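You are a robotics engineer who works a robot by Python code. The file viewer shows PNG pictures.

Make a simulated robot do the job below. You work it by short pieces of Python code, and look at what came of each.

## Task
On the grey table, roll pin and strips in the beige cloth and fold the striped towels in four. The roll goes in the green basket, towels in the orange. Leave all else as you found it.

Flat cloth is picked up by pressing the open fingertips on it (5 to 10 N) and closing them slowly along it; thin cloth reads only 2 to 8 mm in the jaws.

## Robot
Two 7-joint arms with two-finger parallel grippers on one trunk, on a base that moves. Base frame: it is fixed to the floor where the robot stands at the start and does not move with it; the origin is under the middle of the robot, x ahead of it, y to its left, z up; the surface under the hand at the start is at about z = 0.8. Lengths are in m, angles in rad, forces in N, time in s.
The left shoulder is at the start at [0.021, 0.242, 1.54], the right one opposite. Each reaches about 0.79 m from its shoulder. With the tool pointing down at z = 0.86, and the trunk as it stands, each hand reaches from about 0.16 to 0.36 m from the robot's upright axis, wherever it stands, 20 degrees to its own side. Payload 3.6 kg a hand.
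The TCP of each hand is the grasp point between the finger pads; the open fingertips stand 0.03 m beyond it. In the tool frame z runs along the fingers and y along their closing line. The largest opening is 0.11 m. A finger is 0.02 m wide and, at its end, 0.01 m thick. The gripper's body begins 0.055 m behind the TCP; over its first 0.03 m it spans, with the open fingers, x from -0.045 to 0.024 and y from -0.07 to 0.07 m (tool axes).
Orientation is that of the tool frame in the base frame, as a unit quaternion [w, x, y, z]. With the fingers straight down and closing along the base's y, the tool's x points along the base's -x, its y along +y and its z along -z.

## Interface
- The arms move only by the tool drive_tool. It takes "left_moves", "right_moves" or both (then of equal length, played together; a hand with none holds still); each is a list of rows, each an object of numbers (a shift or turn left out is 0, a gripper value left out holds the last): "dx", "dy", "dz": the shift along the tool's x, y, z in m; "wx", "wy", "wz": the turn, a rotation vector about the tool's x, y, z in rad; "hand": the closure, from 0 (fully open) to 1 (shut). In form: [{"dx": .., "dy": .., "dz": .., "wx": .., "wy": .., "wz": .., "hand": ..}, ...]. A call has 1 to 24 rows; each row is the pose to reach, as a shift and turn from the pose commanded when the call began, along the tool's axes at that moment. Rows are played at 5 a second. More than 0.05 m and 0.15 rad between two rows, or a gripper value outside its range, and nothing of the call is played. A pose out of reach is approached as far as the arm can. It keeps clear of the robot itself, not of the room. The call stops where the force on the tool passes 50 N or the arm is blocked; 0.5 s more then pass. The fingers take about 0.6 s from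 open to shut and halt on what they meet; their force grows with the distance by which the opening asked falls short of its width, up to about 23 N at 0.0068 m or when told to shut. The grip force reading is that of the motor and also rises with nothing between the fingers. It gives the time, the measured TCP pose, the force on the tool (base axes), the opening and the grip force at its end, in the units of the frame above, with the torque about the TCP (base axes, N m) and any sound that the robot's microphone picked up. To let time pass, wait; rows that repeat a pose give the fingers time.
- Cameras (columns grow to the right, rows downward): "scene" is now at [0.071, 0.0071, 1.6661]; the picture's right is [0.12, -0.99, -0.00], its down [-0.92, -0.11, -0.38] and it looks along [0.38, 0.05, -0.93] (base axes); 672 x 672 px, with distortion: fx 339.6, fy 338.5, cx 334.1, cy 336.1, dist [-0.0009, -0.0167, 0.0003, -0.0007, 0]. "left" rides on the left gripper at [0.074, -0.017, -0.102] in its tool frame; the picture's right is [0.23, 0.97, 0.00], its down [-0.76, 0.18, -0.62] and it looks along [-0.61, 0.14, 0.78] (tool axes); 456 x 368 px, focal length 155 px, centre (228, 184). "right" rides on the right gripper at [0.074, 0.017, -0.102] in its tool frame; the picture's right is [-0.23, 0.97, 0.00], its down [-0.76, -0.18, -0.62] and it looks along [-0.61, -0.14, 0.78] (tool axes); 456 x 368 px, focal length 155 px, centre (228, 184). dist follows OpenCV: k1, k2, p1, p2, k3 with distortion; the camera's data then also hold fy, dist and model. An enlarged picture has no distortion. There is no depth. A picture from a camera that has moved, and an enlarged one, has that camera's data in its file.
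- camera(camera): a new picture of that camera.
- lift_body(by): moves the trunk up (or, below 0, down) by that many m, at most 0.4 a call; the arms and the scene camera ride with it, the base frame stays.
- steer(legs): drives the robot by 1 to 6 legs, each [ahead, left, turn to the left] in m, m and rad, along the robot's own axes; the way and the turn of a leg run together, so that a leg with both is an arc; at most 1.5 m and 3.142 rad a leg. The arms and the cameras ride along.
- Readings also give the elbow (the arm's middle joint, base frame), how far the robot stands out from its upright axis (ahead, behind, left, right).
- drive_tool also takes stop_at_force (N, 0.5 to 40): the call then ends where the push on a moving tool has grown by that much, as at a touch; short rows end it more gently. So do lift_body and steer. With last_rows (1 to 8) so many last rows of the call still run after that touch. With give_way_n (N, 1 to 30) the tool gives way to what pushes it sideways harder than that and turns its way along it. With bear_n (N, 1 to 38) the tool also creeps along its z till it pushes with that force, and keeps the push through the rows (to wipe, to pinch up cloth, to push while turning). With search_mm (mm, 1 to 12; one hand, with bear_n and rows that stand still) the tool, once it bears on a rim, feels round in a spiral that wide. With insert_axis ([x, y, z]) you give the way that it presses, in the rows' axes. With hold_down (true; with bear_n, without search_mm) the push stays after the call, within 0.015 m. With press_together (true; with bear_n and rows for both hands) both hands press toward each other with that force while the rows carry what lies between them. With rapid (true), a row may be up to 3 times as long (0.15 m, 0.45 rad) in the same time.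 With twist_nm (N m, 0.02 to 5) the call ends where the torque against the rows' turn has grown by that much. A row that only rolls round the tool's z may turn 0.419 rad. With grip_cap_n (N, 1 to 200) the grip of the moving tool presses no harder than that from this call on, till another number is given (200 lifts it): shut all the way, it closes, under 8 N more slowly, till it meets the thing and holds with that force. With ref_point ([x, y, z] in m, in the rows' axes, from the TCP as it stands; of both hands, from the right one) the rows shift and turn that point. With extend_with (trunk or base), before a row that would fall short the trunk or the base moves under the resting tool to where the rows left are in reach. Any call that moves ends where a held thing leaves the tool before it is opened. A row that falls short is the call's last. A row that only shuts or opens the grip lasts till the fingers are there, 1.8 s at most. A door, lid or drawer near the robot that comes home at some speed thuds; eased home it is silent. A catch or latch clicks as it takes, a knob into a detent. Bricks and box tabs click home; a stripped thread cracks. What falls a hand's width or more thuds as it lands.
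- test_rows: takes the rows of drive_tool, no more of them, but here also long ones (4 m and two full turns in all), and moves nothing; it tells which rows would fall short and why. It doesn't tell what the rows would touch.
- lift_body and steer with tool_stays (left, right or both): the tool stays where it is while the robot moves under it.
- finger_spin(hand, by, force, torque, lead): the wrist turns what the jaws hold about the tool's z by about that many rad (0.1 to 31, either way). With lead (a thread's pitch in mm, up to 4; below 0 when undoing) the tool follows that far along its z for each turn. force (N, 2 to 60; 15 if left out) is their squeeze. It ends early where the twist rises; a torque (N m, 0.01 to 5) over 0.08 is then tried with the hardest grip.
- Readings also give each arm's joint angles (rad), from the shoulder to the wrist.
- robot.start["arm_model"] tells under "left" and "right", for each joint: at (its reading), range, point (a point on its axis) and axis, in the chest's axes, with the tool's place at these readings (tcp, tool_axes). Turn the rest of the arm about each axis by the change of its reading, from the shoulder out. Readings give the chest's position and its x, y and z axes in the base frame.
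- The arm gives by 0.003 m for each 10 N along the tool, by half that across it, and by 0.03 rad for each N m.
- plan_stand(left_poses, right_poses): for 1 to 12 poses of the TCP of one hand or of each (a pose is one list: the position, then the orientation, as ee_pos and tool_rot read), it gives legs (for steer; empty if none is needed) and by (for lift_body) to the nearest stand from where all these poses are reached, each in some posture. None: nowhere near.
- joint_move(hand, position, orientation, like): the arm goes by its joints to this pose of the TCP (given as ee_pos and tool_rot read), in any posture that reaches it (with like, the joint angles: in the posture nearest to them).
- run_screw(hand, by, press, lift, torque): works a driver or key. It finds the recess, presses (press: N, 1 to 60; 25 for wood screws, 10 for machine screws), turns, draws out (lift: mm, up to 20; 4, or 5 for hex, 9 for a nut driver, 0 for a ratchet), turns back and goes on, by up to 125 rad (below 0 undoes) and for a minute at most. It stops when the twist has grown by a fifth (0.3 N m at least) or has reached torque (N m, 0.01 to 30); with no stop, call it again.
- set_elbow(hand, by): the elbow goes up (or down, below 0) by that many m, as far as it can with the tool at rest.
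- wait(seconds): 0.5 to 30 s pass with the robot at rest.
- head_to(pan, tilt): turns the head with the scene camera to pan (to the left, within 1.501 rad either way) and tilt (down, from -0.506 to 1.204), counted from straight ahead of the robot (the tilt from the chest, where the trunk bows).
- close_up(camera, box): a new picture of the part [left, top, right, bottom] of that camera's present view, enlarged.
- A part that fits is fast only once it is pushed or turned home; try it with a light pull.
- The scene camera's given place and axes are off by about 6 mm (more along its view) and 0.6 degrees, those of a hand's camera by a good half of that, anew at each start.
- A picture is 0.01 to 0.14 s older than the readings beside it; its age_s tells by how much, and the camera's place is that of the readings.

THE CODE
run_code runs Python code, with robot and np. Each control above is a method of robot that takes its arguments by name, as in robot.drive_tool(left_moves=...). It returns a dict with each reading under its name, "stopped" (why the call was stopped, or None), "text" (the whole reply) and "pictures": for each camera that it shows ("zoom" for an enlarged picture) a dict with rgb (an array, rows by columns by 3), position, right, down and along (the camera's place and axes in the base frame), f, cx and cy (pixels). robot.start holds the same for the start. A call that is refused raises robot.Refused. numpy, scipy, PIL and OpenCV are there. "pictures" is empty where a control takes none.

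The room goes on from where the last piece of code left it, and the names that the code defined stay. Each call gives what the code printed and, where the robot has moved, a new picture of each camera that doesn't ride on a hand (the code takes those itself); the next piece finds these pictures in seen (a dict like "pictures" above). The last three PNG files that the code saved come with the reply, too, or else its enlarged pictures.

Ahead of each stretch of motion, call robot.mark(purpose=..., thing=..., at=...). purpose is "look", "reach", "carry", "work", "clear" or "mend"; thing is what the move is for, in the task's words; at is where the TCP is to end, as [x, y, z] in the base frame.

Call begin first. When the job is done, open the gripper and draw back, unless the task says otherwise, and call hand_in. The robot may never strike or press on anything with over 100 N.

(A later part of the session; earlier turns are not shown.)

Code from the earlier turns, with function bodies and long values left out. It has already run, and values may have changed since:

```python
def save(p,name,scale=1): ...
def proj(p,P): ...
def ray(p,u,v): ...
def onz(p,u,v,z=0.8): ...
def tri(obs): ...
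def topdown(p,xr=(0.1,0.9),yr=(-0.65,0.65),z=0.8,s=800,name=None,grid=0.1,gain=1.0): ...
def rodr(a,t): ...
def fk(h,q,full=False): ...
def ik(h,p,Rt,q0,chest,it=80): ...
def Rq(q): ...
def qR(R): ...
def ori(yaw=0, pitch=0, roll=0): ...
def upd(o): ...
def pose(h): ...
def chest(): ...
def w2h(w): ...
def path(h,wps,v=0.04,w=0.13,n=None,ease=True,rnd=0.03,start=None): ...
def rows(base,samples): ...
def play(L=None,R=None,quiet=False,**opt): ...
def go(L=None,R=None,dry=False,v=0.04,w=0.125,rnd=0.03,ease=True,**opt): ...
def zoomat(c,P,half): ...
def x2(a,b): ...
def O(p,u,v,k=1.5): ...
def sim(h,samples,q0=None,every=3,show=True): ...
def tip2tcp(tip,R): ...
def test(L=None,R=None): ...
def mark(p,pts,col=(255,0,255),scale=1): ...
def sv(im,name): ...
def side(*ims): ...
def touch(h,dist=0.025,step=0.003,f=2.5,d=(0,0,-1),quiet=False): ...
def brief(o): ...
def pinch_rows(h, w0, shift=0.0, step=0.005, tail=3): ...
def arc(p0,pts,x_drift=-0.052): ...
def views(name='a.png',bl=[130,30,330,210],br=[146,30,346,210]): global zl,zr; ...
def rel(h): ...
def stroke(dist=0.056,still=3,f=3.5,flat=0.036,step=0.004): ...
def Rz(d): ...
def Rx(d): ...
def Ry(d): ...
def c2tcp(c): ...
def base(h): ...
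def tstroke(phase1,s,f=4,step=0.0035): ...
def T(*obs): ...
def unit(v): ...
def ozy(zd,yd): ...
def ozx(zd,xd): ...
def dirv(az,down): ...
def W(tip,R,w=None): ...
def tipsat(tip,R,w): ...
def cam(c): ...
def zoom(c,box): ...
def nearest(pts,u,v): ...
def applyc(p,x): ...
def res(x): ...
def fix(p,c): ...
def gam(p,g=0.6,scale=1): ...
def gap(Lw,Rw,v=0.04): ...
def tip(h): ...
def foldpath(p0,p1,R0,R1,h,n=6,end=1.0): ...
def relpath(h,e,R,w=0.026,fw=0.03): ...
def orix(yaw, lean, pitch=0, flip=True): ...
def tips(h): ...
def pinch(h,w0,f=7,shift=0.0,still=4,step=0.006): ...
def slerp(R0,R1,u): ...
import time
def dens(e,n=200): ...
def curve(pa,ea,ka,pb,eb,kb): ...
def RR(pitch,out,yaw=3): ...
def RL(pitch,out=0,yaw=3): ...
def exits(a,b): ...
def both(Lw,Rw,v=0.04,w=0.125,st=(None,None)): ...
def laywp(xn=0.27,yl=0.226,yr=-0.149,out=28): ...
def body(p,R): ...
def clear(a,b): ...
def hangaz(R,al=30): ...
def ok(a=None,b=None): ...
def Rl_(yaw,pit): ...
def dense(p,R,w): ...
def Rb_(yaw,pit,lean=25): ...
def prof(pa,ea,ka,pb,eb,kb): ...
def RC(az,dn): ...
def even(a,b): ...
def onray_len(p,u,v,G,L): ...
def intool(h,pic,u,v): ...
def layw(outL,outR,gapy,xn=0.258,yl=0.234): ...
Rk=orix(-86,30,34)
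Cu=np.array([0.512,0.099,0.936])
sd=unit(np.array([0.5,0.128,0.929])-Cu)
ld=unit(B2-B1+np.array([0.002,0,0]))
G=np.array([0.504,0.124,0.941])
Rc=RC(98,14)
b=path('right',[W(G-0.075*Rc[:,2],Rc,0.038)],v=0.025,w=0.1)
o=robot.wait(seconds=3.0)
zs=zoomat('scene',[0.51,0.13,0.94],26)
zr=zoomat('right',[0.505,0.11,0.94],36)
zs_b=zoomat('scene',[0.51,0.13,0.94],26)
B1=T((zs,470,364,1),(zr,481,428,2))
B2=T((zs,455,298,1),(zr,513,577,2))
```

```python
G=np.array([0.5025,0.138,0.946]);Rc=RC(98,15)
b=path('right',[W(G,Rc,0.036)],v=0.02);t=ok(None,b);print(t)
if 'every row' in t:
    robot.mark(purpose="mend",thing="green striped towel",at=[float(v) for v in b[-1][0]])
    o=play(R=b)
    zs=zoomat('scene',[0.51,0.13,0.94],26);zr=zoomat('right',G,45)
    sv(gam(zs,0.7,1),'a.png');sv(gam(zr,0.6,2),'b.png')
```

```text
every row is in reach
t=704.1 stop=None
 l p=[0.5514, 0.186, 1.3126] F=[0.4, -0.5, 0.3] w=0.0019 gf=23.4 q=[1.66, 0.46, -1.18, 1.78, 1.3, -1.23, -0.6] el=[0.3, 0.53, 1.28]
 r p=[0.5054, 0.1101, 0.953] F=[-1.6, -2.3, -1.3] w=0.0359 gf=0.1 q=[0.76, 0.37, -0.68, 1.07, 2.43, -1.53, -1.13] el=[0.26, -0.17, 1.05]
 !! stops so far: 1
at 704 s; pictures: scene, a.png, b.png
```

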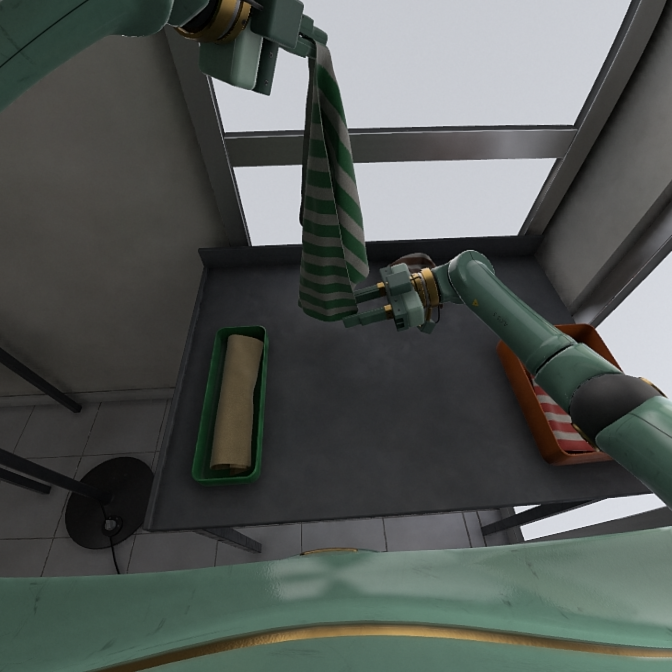

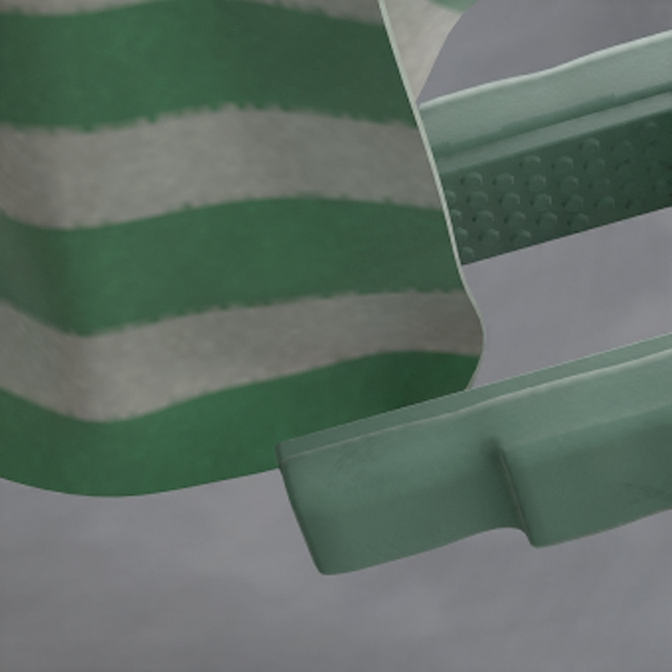

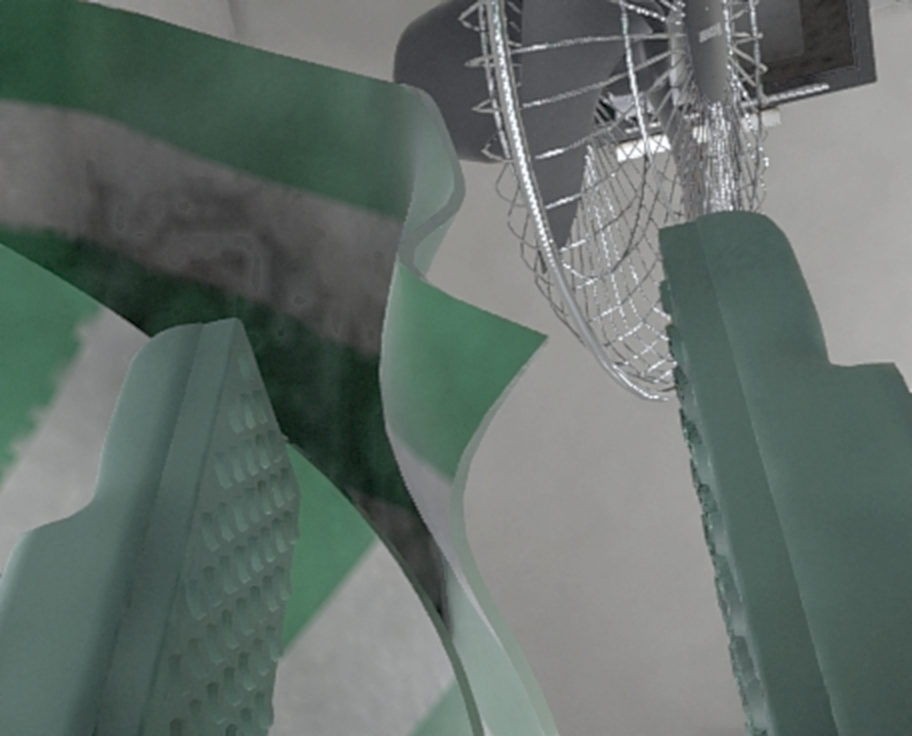

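```python
p3=tip2tcp(G+[0,0,0.003],Rc)
o=play(R=[(p3,Rc,w2h(0.018)),(p3,Rc,1.0)],grip_cap_n=200)
zs=zoomat('scene',[0.51,0.13,0.94],26);zr=zoomat('right',G,45)
sv(gam(zs,0.7,1),'a.png');sv(gam(zr,0.6,2),'b.png')
eL=np.array([-0.01,0,0.03-0.030]);eR=np.array([-0.01,0,0.03-0.025])
Rl=pose('left')[1];Rr=pose('right')[1]
Lw=[W([0.56,0.20,1.24],slerp(Rl,RL(45,0),0.4)),W([0.56,0.228,1.10],RL(45,0))]
Rw=[W([0.53,-0.02,0.995],slerp(Rr,RR(45,0),0.45)),W([0.579,-0.143,1.10],RR(45,0))]
a,b=both(Lw,Rw,v=0.03,w=0.11);print(ok(a,b));print(exits(a,b));sim('left',a,every=6);sim('right',b,every=3)
```

```text
t=704.7 stop=None
 l p=[0.5514, 0.186, 1.3126] F=[0.5, -0.5, 0.4] w=0.0019 gf=22.3 q=[1.66, 0.46, -1.18, 1.78, 1.3, -1.23, -0.6] el=[0.3, 0.53, 1.28]
 r p=[0.5064, 0.1094, 0.9563] F=[-1.4, -2.4, -1.1] w=0.0019 gf=23.1 q=[0.76, 0.38, -0.68, 1.08, 2.44, -1.53, -1.13] el=[0.26, -0.17, 1.05]
 !! stops so far: 1
every row is in reach
[0.347 0.337 0.329 0.323 0.32  0.319 0.318 0.315 0.31  0.309 0.311 0.317
 0.326 0.336 0.345 0.352]
l 0 [0.55  0.188 1.307] el [0.3  0.53 1.28] q [ 1.66  0.47 -1.19  1.8   1.29 -1.26 -0.54] err 0.0003
l 6 [0.537 0.21  1.242] el [0.31 0.53 1.27] q [ 1.65  0.46 -1.3   1.9   1.26 -1.57 -0.06] err 0.0000
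l 12 [0.538 0.223 1.152] el [0.31 0.5  1.25] q [ 1.57  0.38 -1.44  1.84  1.27 -1.78  0.31] err 0.0000
l 15 [0.539 0.227 1.121] el [0.32 0.49 1.24] q [ 1.54  0.35 -1.47  1.79  1.28 -1.84  0.41] err 0.0001
r 0 [0.508 0.096 0.961] el [ 0.26 -0.19  1.05] q [ 0.75  0.43 -0.68  1.15  2.39 -1.49 -1.1 ] err 0.0000
r 3 [0.515 0.03  0.988] el [ 0.24 -0.25  1.08] q [ 0.74  0.66 -0.68  1.46  2.15 -1.34 -0.97] err 0.0000
r 6 [ 0.523 -0.036  1.016] el [ 0.22 -0.3   1.11] q [ 0.75  0.87 -0.67  1.68  1.91 -1.27 -0.82] err 0.0000
r 9 [ 0.535 -0.079  1.055] el [ 0.21 -0.33  1.14] q [ 0.83  0.98 -0.69  1.84  1.64 -1.31 -0.6 ] err 0.0000
r 12 [ 0.549 -0.118  1.095] el [ 0.22 -0.34  1.16] q [ 0.91  1.03 -0.72  1.95  1.4  -1.45 -0.42] err 0.0000
r 15 [ 0.558 -0.144  1.121] el [ 0.22 -0.34  1.17] q [ 0.96  1.04 -0.74  1.99  1.26 -1.56 -0.34] err 0.0003
at 705 s; pictures: scene, a.png, b.png
```

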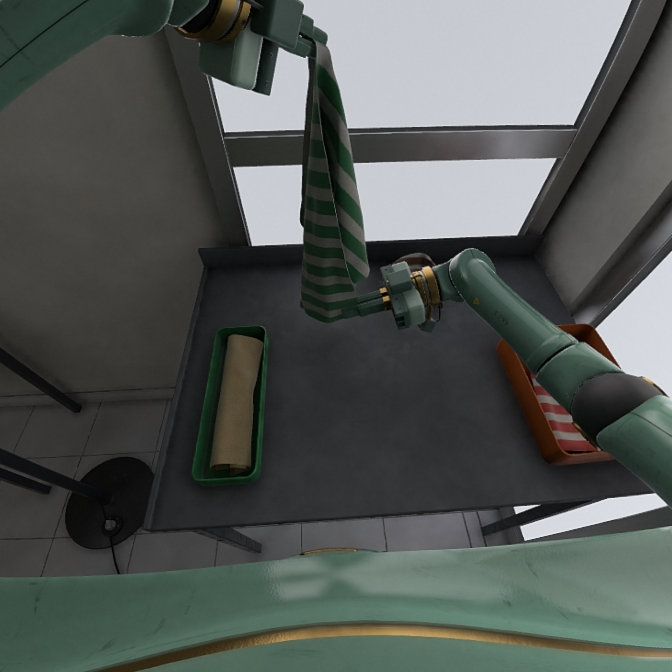

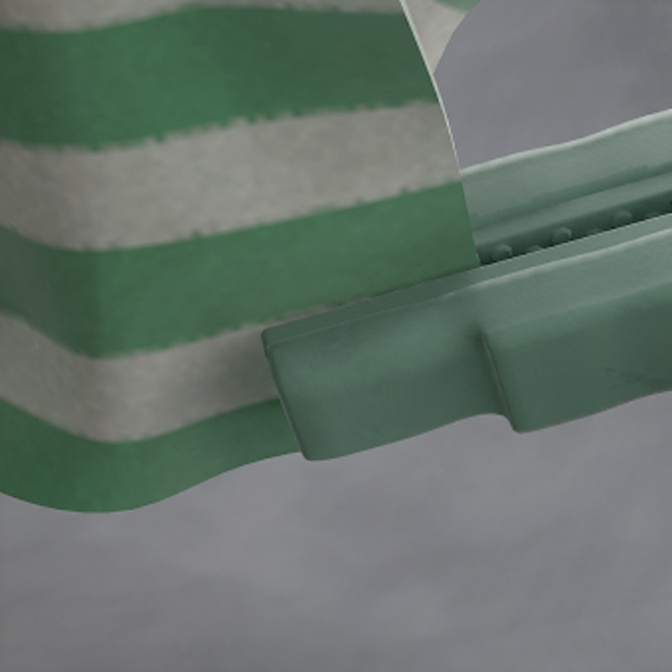

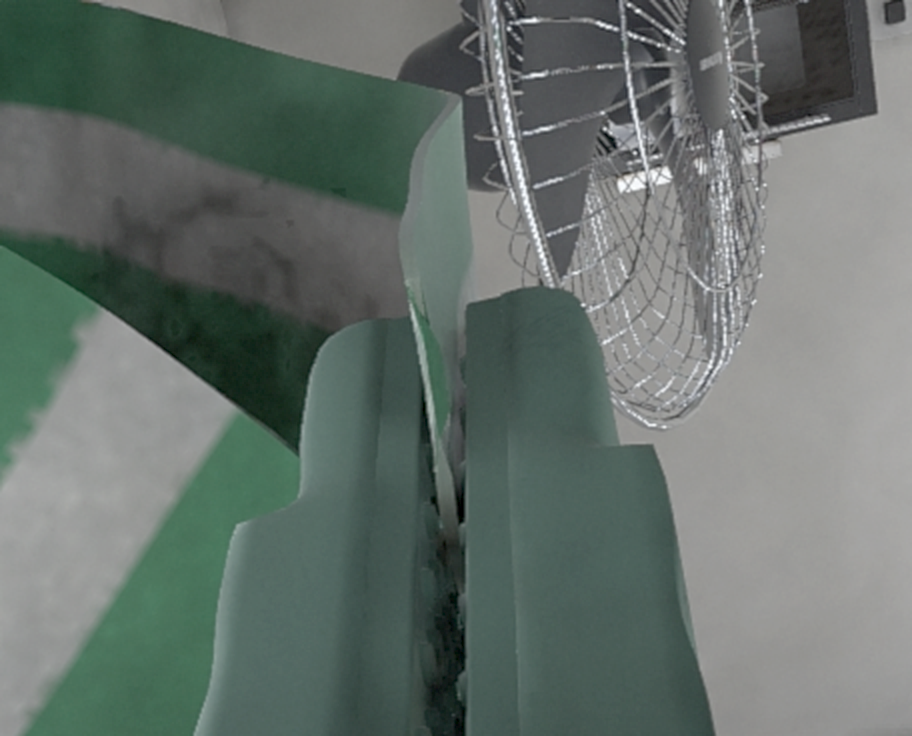

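```python
eR=np.array([-0.01,0,0.0])
Lw[-1]=W([0.56,0.231,1.10],RL(45,0));Rw[-1]=W([0.579,-0.146,1.10],RR(45,0))
a,b=both(Lw,Rw,v=0.03,w=0.11);print(exits(a,b)[-1])
robot.mark(purpose="mend",thing="green striped towel",at=[float(v) for v in b[-1][0]])
o=play([(p,R,1.0) for p,R,_ in a],[(p,R,1.0) for p,R,_ in b]);time.sleep(1.5)
zs=zoomat('scene',[0.58,0.04,0.98],170);sv(gam(zs,0.7,1),'b.png')
sv(side(gam(cam('left'),0.75,1),gam(cam('right'),0.75,1)),'a.png')
```

```text
0.357
t=708.9 stop=None
 l p=[0.5391, 0.2289, 1.1215] F=[0.5, -0.7, 0.8] w=0.0019 gf=22.9 q=[1.54, 0.36, -1.47, 1.79, 1.29, -1.83, 0.41] el=[0.32, 0.5, 1.24]
 r p=[0.558, -0.1476, 1.1216] F=[-1.3, -0.5, 0.4] w=0.0019 gf=22.6 q=[0.96, 1.06, -0.74, 1.99, 1.26, -1.55, -0.35] el=[0.22, -0.34, 1.18]
 !! stops so far: 1
at 711 s; pictures: scene, b.png, a.png
```

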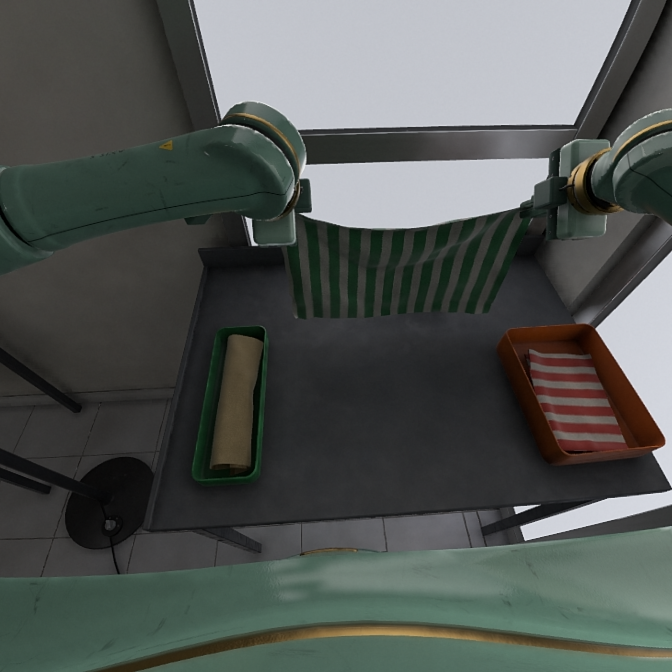

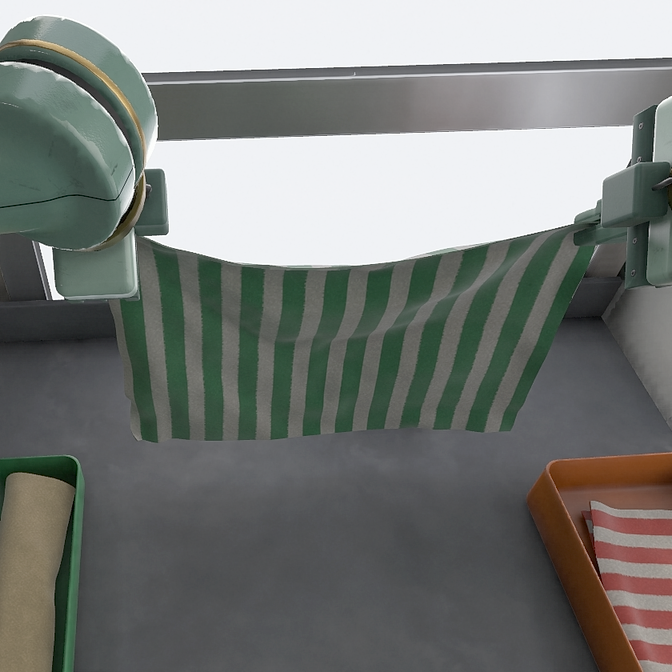

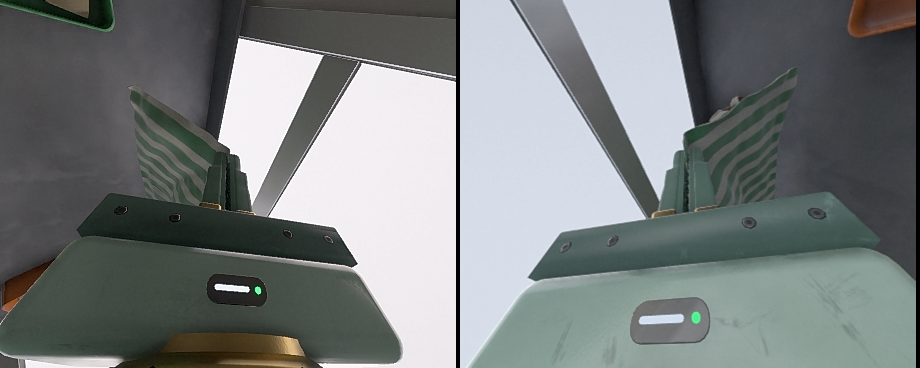

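```python
Lw,Rw=layw(0,0,0.381,xn=0.26,yl=0.234)
a,b=both(Lw,Rw,v=0.025,w=0.1);t=ok(a,b);print(t,len(a));print(exits(a,b)[[2,-1]]);sim('left',a,every=9);sim('right',b,every=6)
if 'every row' in t:
    robot.mark(purpose="mend",thing="green striped towel",at=[float(v) for v in b[-1][0]])
    o=play([(p,R,1.0) for p,R,_ in a],[(p,R,1.0) for p,R,_ in b])
    s=cam('scene')
    topdown(s,xr=(0.2,0.66),yr=(-0.26,0.32),z=0.803,s=1400,name='a.png',grid=0.05,gain=1.3)
    jl=zoom('left',[160,100,300,213]);jr=zoom('right',[160,100,300,213]);sv(side(gam(jl,0.7,1),gam(jr,0.7,1)),'b.png')
```

```text
every row is in reach 19
[0.361 0.361]
l 0 [0.541 0.231 1.109] el [0.31 0.5  1.23] q [ 1.52  0.36 -1.48  1.78  1.25 -1.81  0.4 ] err 0.0003
l 9 [0.394 0.227 0.976] el [0.29 0.51 1.16] q [ 1.3   0.41 -1.66  2.1   1.29 -1.96  0.76] err 0.0000
l 18 [0.255 0.221 0.855] el [0.25 0.5  1.09] q [ 1.03  0.39 -1.82  2.1   1.24 -1.85  0.83] err 0.0001
r 0 [ 0.56  -0.148  1.109] el [ 0.21 -0.34  1.17] q [ 0.94  1.05 -0.75  1.98  1.23 -1.51 -0.36] err 0.0000
r 6 [ 0.473 -0.152  1.015] el [ 0.16 -0.37  1.17] q [ 0.68  1.21 -0.81  2.18  1.14 -1.41 -0.23] err 0.0000
r 12 [ 0.356 -0.156  0.934] el [ 0.12 -0.39  1.19] q [ 0.43  1.37 -0.92  2.35  1.01 -1.32 -0.08] err 0.0000
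r 18 [ 0.274 -0.16   0.855] el [ 0.11 -0.38  1.17] q [ 0.29  1.33 -1.05  2.29  0.97 -1.28 -0.09] err 0.0001
t=715.6 stop=None
 l p=[0.2551, 0.2218, 0.8531] F=[1.1, -0.4, 0.2] w=0.0019 gf=23.5 q=[1.03, 0.39, -1.83, 2.1, 1.23, -1.84, 0.83] el=[0.25, 0.5, 1.09]
 r p=[0.2742, -0.1592, 0.8557] F=[-0.5, -0.1, -0.2] w=0.0019 gf=22.5 q=[0.29, 1.34, -1.04, 2.29, 0.98, -1.27, -0.09] el=[0.11, -0.38, 1.18]
 !! stops so far: 1
at 716 s; pictures: scene, a.png, b.png
```

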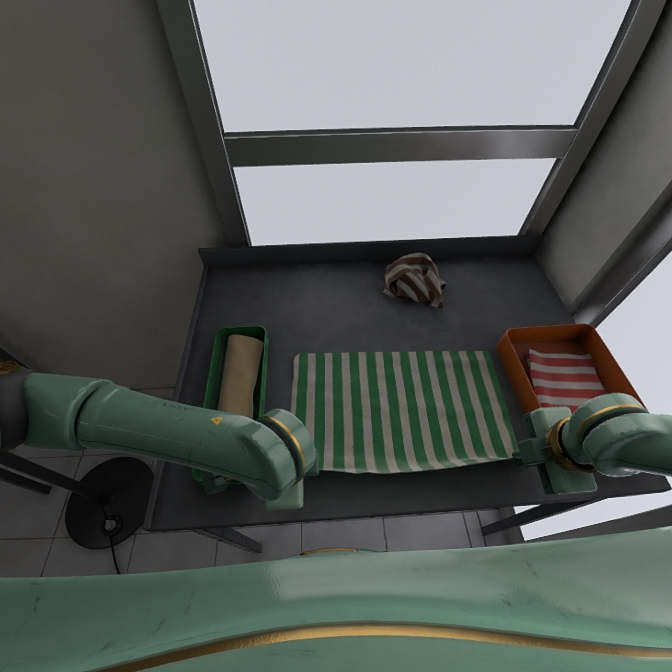

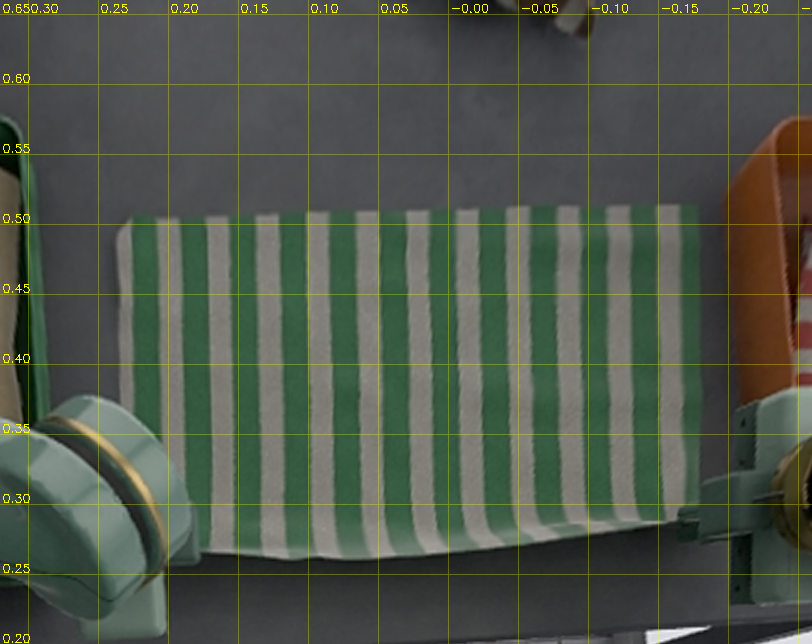

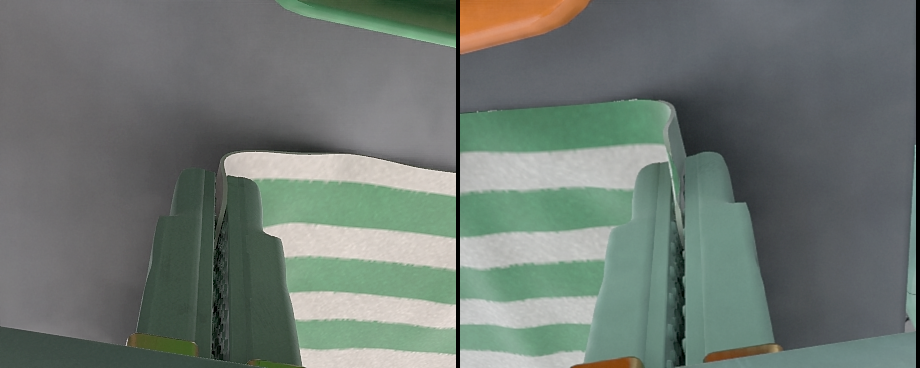

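```python
EL=np.array([0.479,0.2245,0.818]);ER=np.array([0.4835,-0.1575,0.817])
Lw=foldpath(tip('left'),EL,RL(10,0),RL(-11,0,1),0.085);Rw=foldpath(tip('right'),ER,RR(10,0),RR(-11,0,1),0.085)
a,b=both(Lw,Rw,v=0.022,w=0.1);t=ok(a,b);print(t,len(a));print(exits(a,b)[[0,7,-1]]);sim('left',a,every=20);sim('right',b,every=20)
if 'every row' in t:
    robot.mark(purpose="mend",thing="green striped towel",at=[float(v) for v in b[-1][0]])
    o=play([(p,R,1.0) for p,R,_ in a],[(p,R,1.0) for p,R,_ in b])
    s=cam('scene');topdown(s,xr=(0.3,0.6),yr=(-0.26,0.32),z=0.803,s=1400,name='a.png',grid=0.05,gain=1.3)
    jl=zoom('left',[160,100,300,213]);jr=zoom('right',[160,100,300,213]);sv(side(gam(jl,0.7,1),gam(jr,0.7,1)),'b.png')
```

```text
every row is in reach 16
[0.361 0.362 0.362]
l 0 [0.263 0.222 0.861] el [0.26 0.5  1.09] q [ 1.06  0.4  -1.81  2.09  1.28 -1.84  0.8 ] err 0.0000
l 15 [0.485 0.225 0.847] el [0.3  0.39 1.12] q [ 1.17  0.02 -1.47  0.78  1.82 -1.73 -0.32] err 0.0000
r 0 [ 0.282 -0.159  0.863] el [ 0.11 -0.38  1.18] q [ 0.32  1.33 -1.03  2.29  1.05 -1.31 -0.11] err 0.0000
r 15 [ 0.489 -0.157  0.846] el [ 0.26 -0.25  1.1 ] q [ 0.88  0.68 -0.98  1.18  1.71 -1.91 -0.55] err 0.0000
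t=719.4 stop=None
 l p=[0.4855, 0.2254, 0.8481] F=[0.2, -0.3, 0.5] w=0.0019 gf=22.8 q=[1.17, 0.03, -1.47, 0.8, 1.82, -1.72, -0.31] el=[0.3, 0.39, 1.12]
 r p=[0.4895, -0.1578, 0.8469] F=[0.0, 0.1, -0.5] w=0.0019 gf=23.0 q=[0.88, 0.69, -0.99, 1.18, 1.72, -1.9, -0.54] el=[0.26, -0.25, 1.1]
 !! stops so far: 1
at 720 s; pictures: scene, a.png, b.png
```

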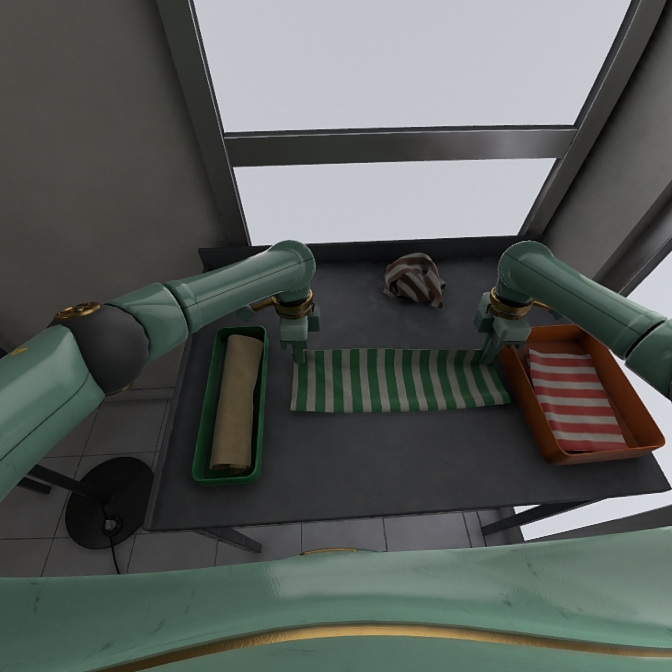

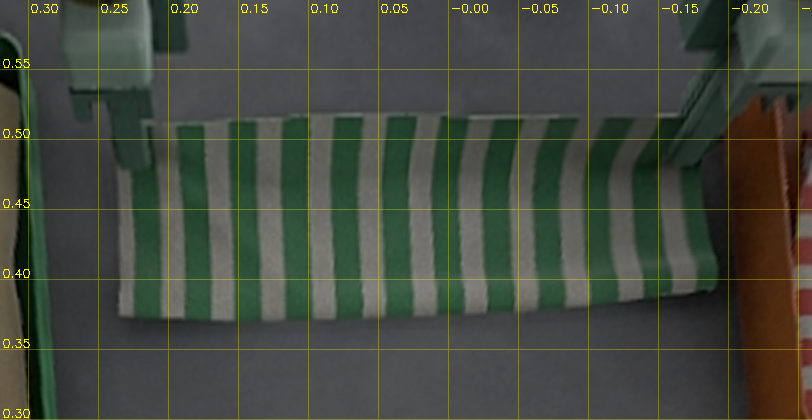

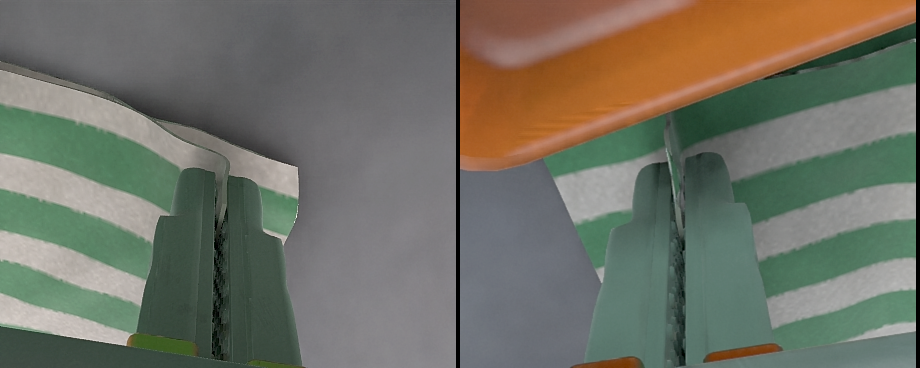

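```python
tl,tr=tip('left'),tip('right');Rl,Rr=pose('left')[1],pose('right')[1]
dl=np.array([-0.004,0.001,0]);dr=np.array([-0.001,0,0])
a0=[(tip2tcp(tl+dl,Rl),Rl,1.0),W(tl+dl,Rl,0.026)];b0=[(tip2tcp(tr+dr,Rr),Rr,1.0),W(tr+dr,Rr,0.026)]
Lw=[W(tl+dl+[0.02,0.001,0.004],RL(-6,0,1),0.026),W(tl+[0.015,0.004,0.06],RL(2,0),0.03),W([0.44,0.29,1.0],RL(25,0,5),0.05)]
Rh=orix(2,30)
Rw=[W(tr+dr+[0.02,0.001,0.004],RR(-6,0,1),0.026),W(tr+[0.015,0.003,0.06],RR(2,0),0.03),W([0.485,-0.06,0.91],slerp(RR(2,0),Rh,0.6),0.055),W([0.46,0.033,0.885],Rh,0.07)]
a=path('left',Lw,0.025,0.13,rnd=0.008,start=a0[-1]);b=path('right',Rw,0.025,0.13,rnd=0.008,start=b0[-1]);a,b=even(a,b)
t=ok(a0+a,b0+b);print(t);sim('right',b,every=5)
if 'every row' in t:
    robot.mark(purpose="mend",thing="green striped towel",at=[0.445,0.032,0.911])
    o=play(a0+[a0[-1]],b0+[b0[-1]],quiet=True)
    o=play(a,b)
    r=cam('right');sv(gam(r,0.8,2),'b.png')
    zr=zoomat('right',[0.47,0.03,0.805],175)
    topdown(zr,xr=(0.36,0.56),yr=(-0.2,0.26),z=0.806,s=2000,name='a.png',grid=0.02,gain=1.3)
```

```text
every row is in reach
r 0 [ 0.501 -0.157  0.85 ] el [ 0.26 -0.25  1.1 ] q [ 0.88  0.69 -0.98  1.2   1.66 -1.85 -0.57] err 0.0000
r 5 [ 0.491 -0.128  0.916] el [ 0.24 -0.29  1.12] q [ 0.87  0.84 -0.97  1.66  1.55 -1.85 -0.56] err 0.0000
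r 10 [ 0.477 -0.065  0.936] el [ 0.24 -0.28  1.11] q [ 0.87  0.79 -1.06  1.9   1.34 -1.88 -0.86] err 0.0000
r 15 [0.451 0.015 0.916] el [ 0.25 -0.25  1.08] q [ 0.83  0.68 -1.22  2.    1.02 -1.79 -1.23] err 0.0000
r 17 [0.445 0.032 0.911] el [ 0.25 -0.24  1.08] q [ 0.83  0.66 -1.26  2.01  0.95 -1.76 -1.32] err 0.0001
t=724.5 stop=None
 l p=[0.4281, 0.2892, 1.0274] F=[0.6, -0.4, 0.5] w=0.0500 gf=0.0 q=[1.44, 0.6, -1.56, 2.09, 1.52, -1.87, 0.55] el=[0.28, 0.56, 1.21]
 r p=[0.4447, 0.033, 0.911] F=[-0.6, -0.8, 0.3] w=0.0699 gf=0.0 q=[0.85, 0.66, -1.28, 2.01, 0.95, -1.76, -1.3] el=[0.25, -0.24, 1.08]
 !! stops so far: 1
at 724 s; pictures: scene, b.png, a.png
```

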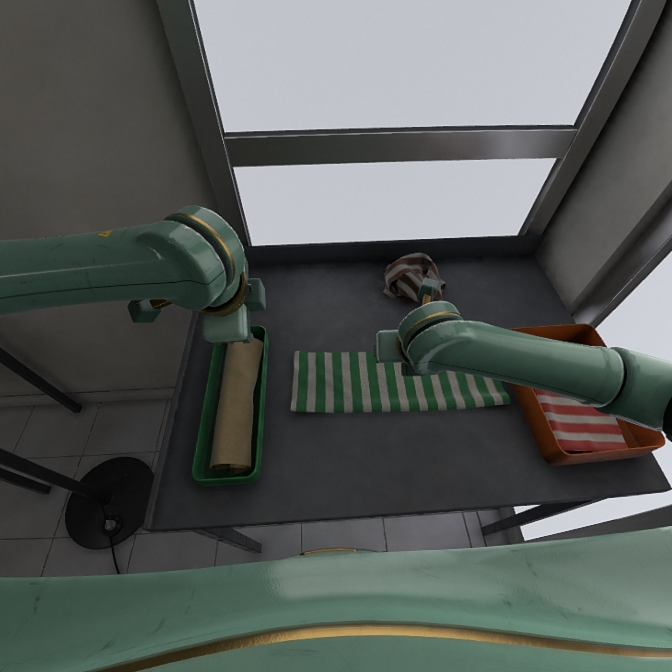

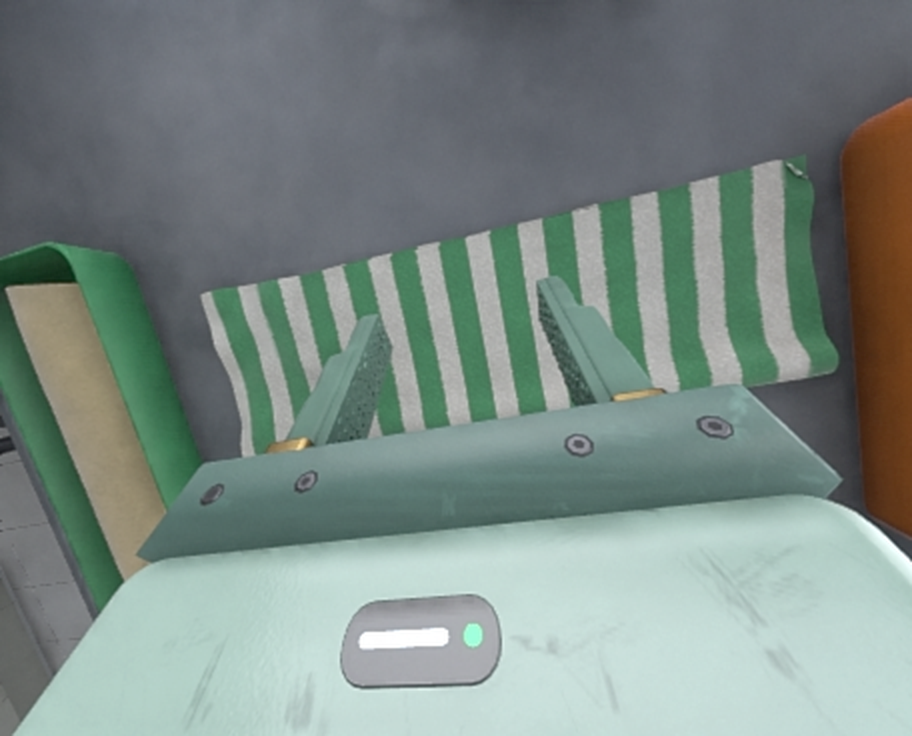

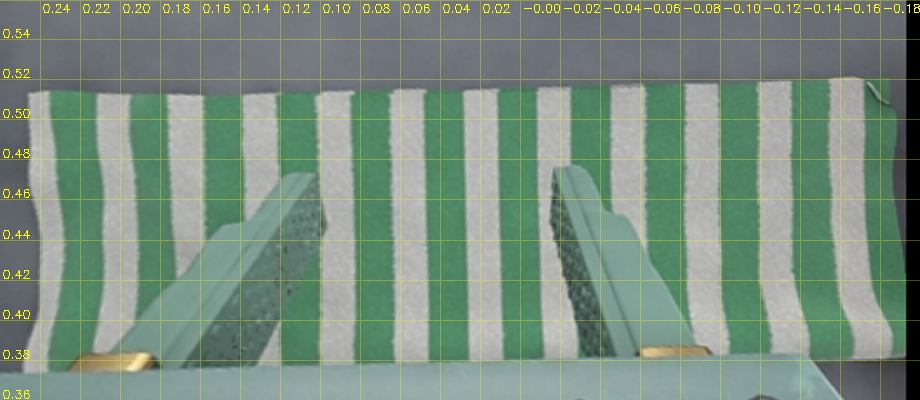

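```python
Rh=orix(1.5,30);Pm=np.array([0.473,0.032,0.824])
robot.mark(purpose="mend",thing="green striped towel",at=[0.458,0.032,0.835])
o=go(R=[W(Pm,Rh,0.07)],v=0.022,quiet=True)
o=touch('right',0.022,0.003,2.5,quiet=True);print(tip('right'))
o=pinch('right',0.07,f=8,shift=0,still=2,step=0.007)
zr=zoomat('right',[0.47,0.03,0.81],110);sv(gam(zr,0.75,2),'a.png')
```

```text
t=727.5 stop=stopped in row 7 (right hand): the force on the tool changed by as much as was asked; the commanded pose now lies on the row's line, as far along as the tool got
 l p=[0.4278, 0.2892, 1.0274] F=[0.6, -0.5, 0.4] w=0.0500 gf=0.1 q=[1.44, 0.6, -1.56, 2.09, 1.52, -1.87, 0.55] el=[0.28, 0.56, 1.21]
 r p=[0.4593, 0.0313, 0.8337] F=[-0.9, -0.9, 2.5] w=0.0699 gf=0.0 q=[0.78, 0.6, -1.34, 1.76, 0.74, -1.48, -1.41] el=[0.24, -0.23, 1.06]
 !! stops so far: 1
 !! stopped in row 7 (right hand): the force on the tool changed by as much as was asked; the commanded pose now lies on the row's line, as far along as the tool got
[0.4743 0.0317 0.8077]
press [0.4592 0.0313 0.8335] [-0.4, -1.0, 6.6]
t=736.6 stop=None
 l p=[0.4276, 0.2892, 1.0277] F=[0.7, -0.4, 0.7] w=0.0500 gf=0.0 q=[1.44, 0.6, -1.56, 2.09, 1.52, -1.87, 0.55] el=[0.28, 0.56, 1.21]
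 r p=[0.4593, 0.0314, 0.8334] F=[-0.3, -1.4, 8.3] w=0.0059 gf=3.2 q=[0.78, 0.6, -1.35, 1.76, 0.72, -1.48, -1.41] el=[0.24, -0.23, 1.06]
 !! stops so far: 1
at 737 s; pictures: scene, a.png
```

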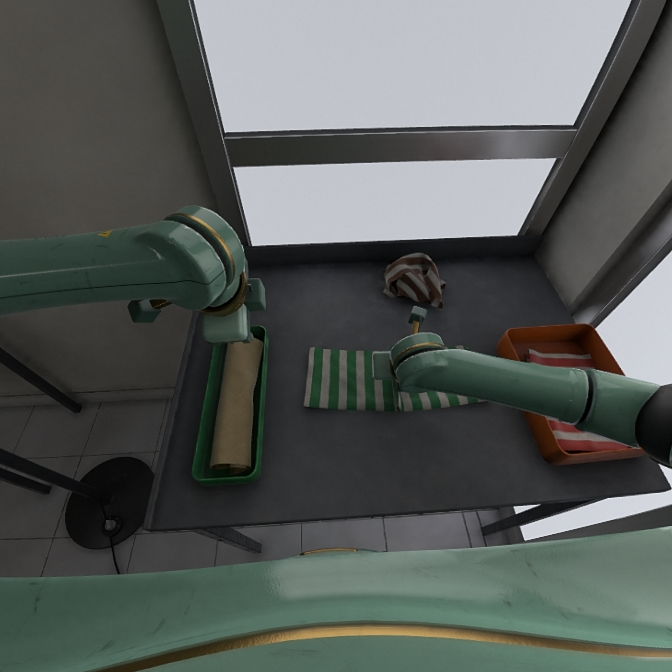

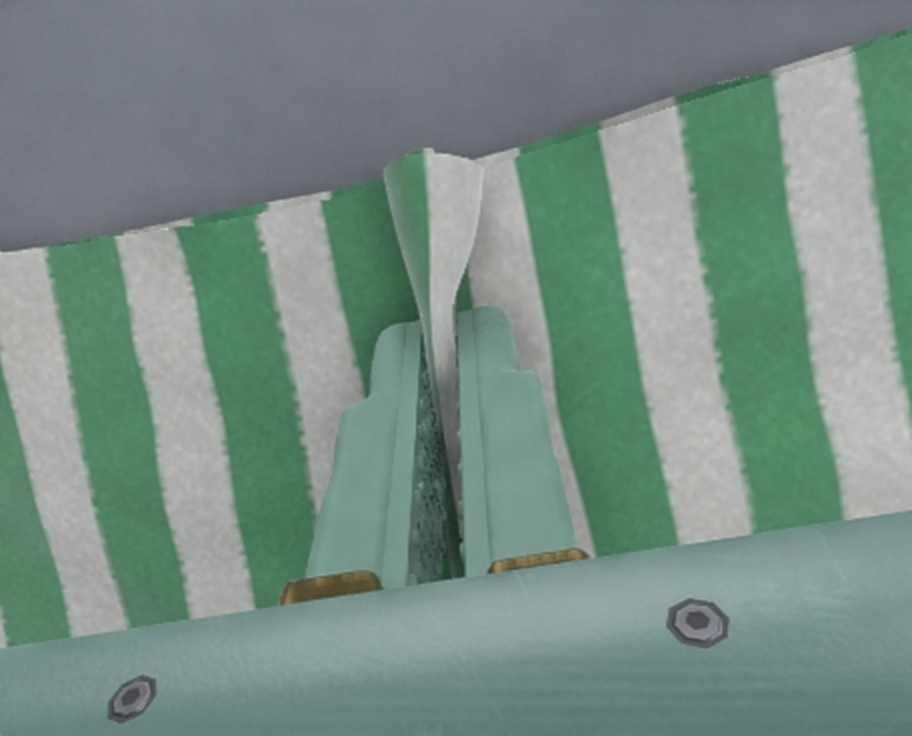

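```python
P=tip('right');dB=np.array([0.005,-0.003,0])
wp=[W(P+[0,0,0.06],Rh),W([0.485,0.028,0.98],Rh),W([0.50,0.015,1.06],Rh),W([0.545,-0.15,1.07],slerp(Rh,Rk,0.55)),W(np.array([0.578,-0.29,1.06])+dB,Rk)]
b=path('right',wp,v=0.027,w=0.11)
wl=[W(np.array([0.582,-0.277,1.005])+dB,Rl_(-82,35)),W(np.array([0.52,-0.284,0.995])+dB,Rl_(-80,38)),W(np.array([0.465,-0.295,0.973])+dB,Rl_(-79,38)),W(np.array([0.415,-0.306,0.942])+dB,Rl_(-78,35))]
b2=path('right',wl,v=0.02,start=b[-1])
t=ok(None,b+b2);print(t);q,e=sim('right',b+b2,every=6)
if 'every row' in t:
    robot.mark(purpose="mend",thing="green striped towel",at=[0.325,-0.317,0.865])
    o=play(R=[(p,Q,1.0) for p,Q,_ in b]);time.sleep(1.0)
    zs=zoomat('scene',[0.56,-0.29,0.94],110);sv(gam(zs,0.75,1),'a.png');sv(gam(cam('right'),0.75,2),'b.png')
```

```text
every row is in reach
r 0 [0.459 0.031 0.846] el [ 0.25 -0.23  1.06] q [ 0.79  0.61 -1.33  1.8   0.76 -1.52 -1.4 ] err 0.0000
r 6 [0.469 0.028 0.988] el [ 0.28 -0.24  1.11] q [ 0.99  0.67 -1.19  2.06  1.22 -1.94 -1.27] err 0.0000
r 12 [ 0.495 -0.025  1.088] el [ 0.28 -0.27  1.17] q [ 1.17  0.78 -1.07  2.12  1.49 -2.1  -1.07] err 0.0000
r 18 [ 0.525 -0.136  1.092] el [ 0.24 -0.32  1.17] q [ 1.08  0.97 -0.98  2.07  1.29 -2.02 -0.69] err 0.0000
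r 24 [ 0.559 -0.248  1.083] el [ 0.22 -0.33  1.18] q [ 1.02  1.04 -0.91  1.84  1.14 -1.93 -0.36] err 0.0000
r 30 [ 0.565 -0.27   1.038] el [ 0.22 -0.33  1.16] q [ 0.94  1.04 -0.93  1.75  0.98 -1.75 -0.31] err 0.0000
r 36 [ 0.47  -0.281  1.   ] el [ 0.14 -0.38  1.2 ] q [ 0.68  1.34 -0.99  2.1   0.79 -1.56 -0.09] err 0.0000
r 41 [ 0.402 -0.296  0.963] el [ 0.11 -0.39  1.23] q [ 0.53  1.5  -1.08  2.22  0.64 -1.44  0.04] err 0.0001
t=743.2 stop=None
 l p=[0.4282, 0.2891, 1.0274] F=[0.6, -0.3, 0.5] w=0.0500 gf=0.1 q=[1.44, 0.6, -1.56, 2.09, 1.52, -1.87, 0.55] el=[0.28, 0.56, 1.21]
 r p=[0.5668, -0.2788, 1.0808] F=[-0.5, -0.2, 0.3] w=0.0043 gf=22.7 q=[1.03, 1.04, -0.91, 1.75, 1.13, -1.92, -0.27] el=[0.22, -0.33, 1.18]
 !! stops so far: 1
at 744 s; pictures: scene, a.png, b.png
```

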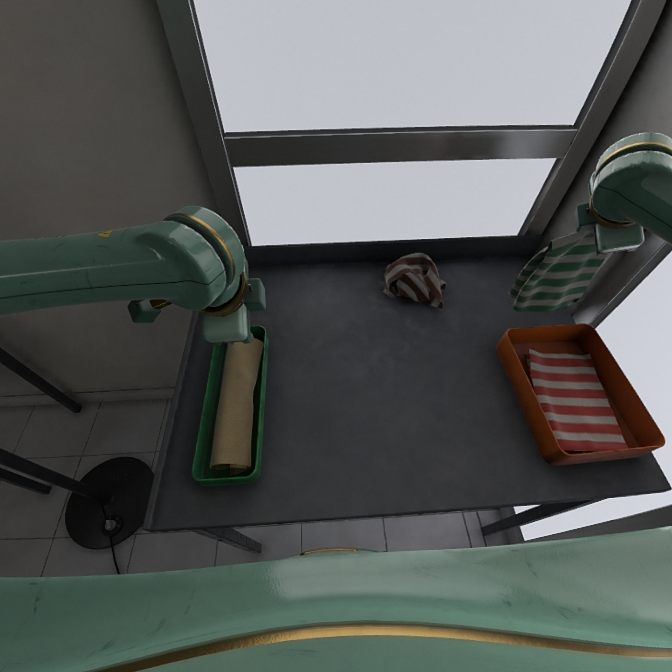

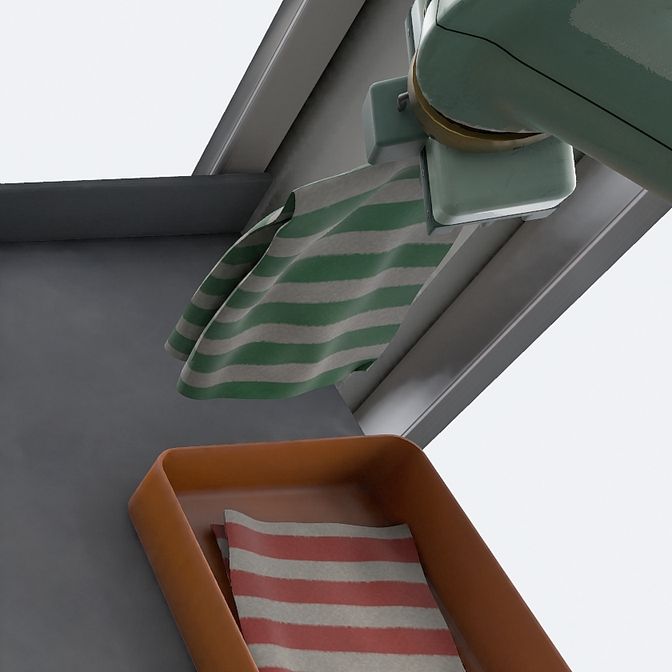

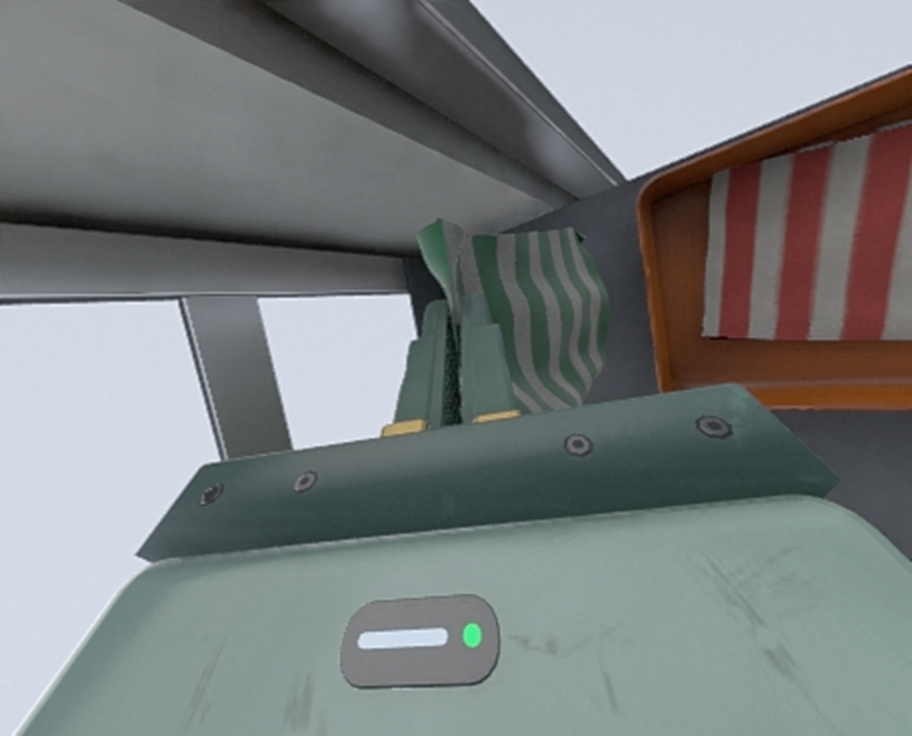

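```python
print(onz(zs,182,395,0.875),onz(zs,378,355,0.885))
wl=[W([0.587,-0.298,1.005],Rl_(-83,35)),W([0.525,-0.303,0.995],Rl_(-81,38)),W([0.47,-0.309,0.973],Rl_(-80,38)),W([0.42,-0.316,0.942],Rl_(-79,35))]
b2=path('right',wl,v=0.02)
o=play(R=[(p,Q,1.0) for p,Q,_ in b2])
zs=zoomat('scene',[0.47,-0.29,0.88],80);sv(gam(zs,0.75,1),'a.png');sv(gam(cam('right'),0.75,2),'b.png')
```

```text
[ 0.5675 -0.2204  0.875 ] [ 0.5983 -0.3667  0.885 ]
t=747.3 stop=None
 l p=[0.4279, 0.289, 1.0276] F=[0.3, -0.3, 0.5] w=0.0500 gf=0.0 q=[1.44, 0.6, -1.56, 2.09, 1.52, -1.87, 0.55] el=[0.28, 0.56, 1.21]
 r p=[0.4019, -0.3037, 0.9628] F=[-0.6, -0.7, 0.6] w=0.0043 gf=22.5 q=[0.52, 1.51, -1.07, 2.21, 0.63, -1.42, 0.05] el=[0.1, -0.39, 1.23]
 !! stops so far: 1
at 748 s; pictures: scene, a.png, b.png
```

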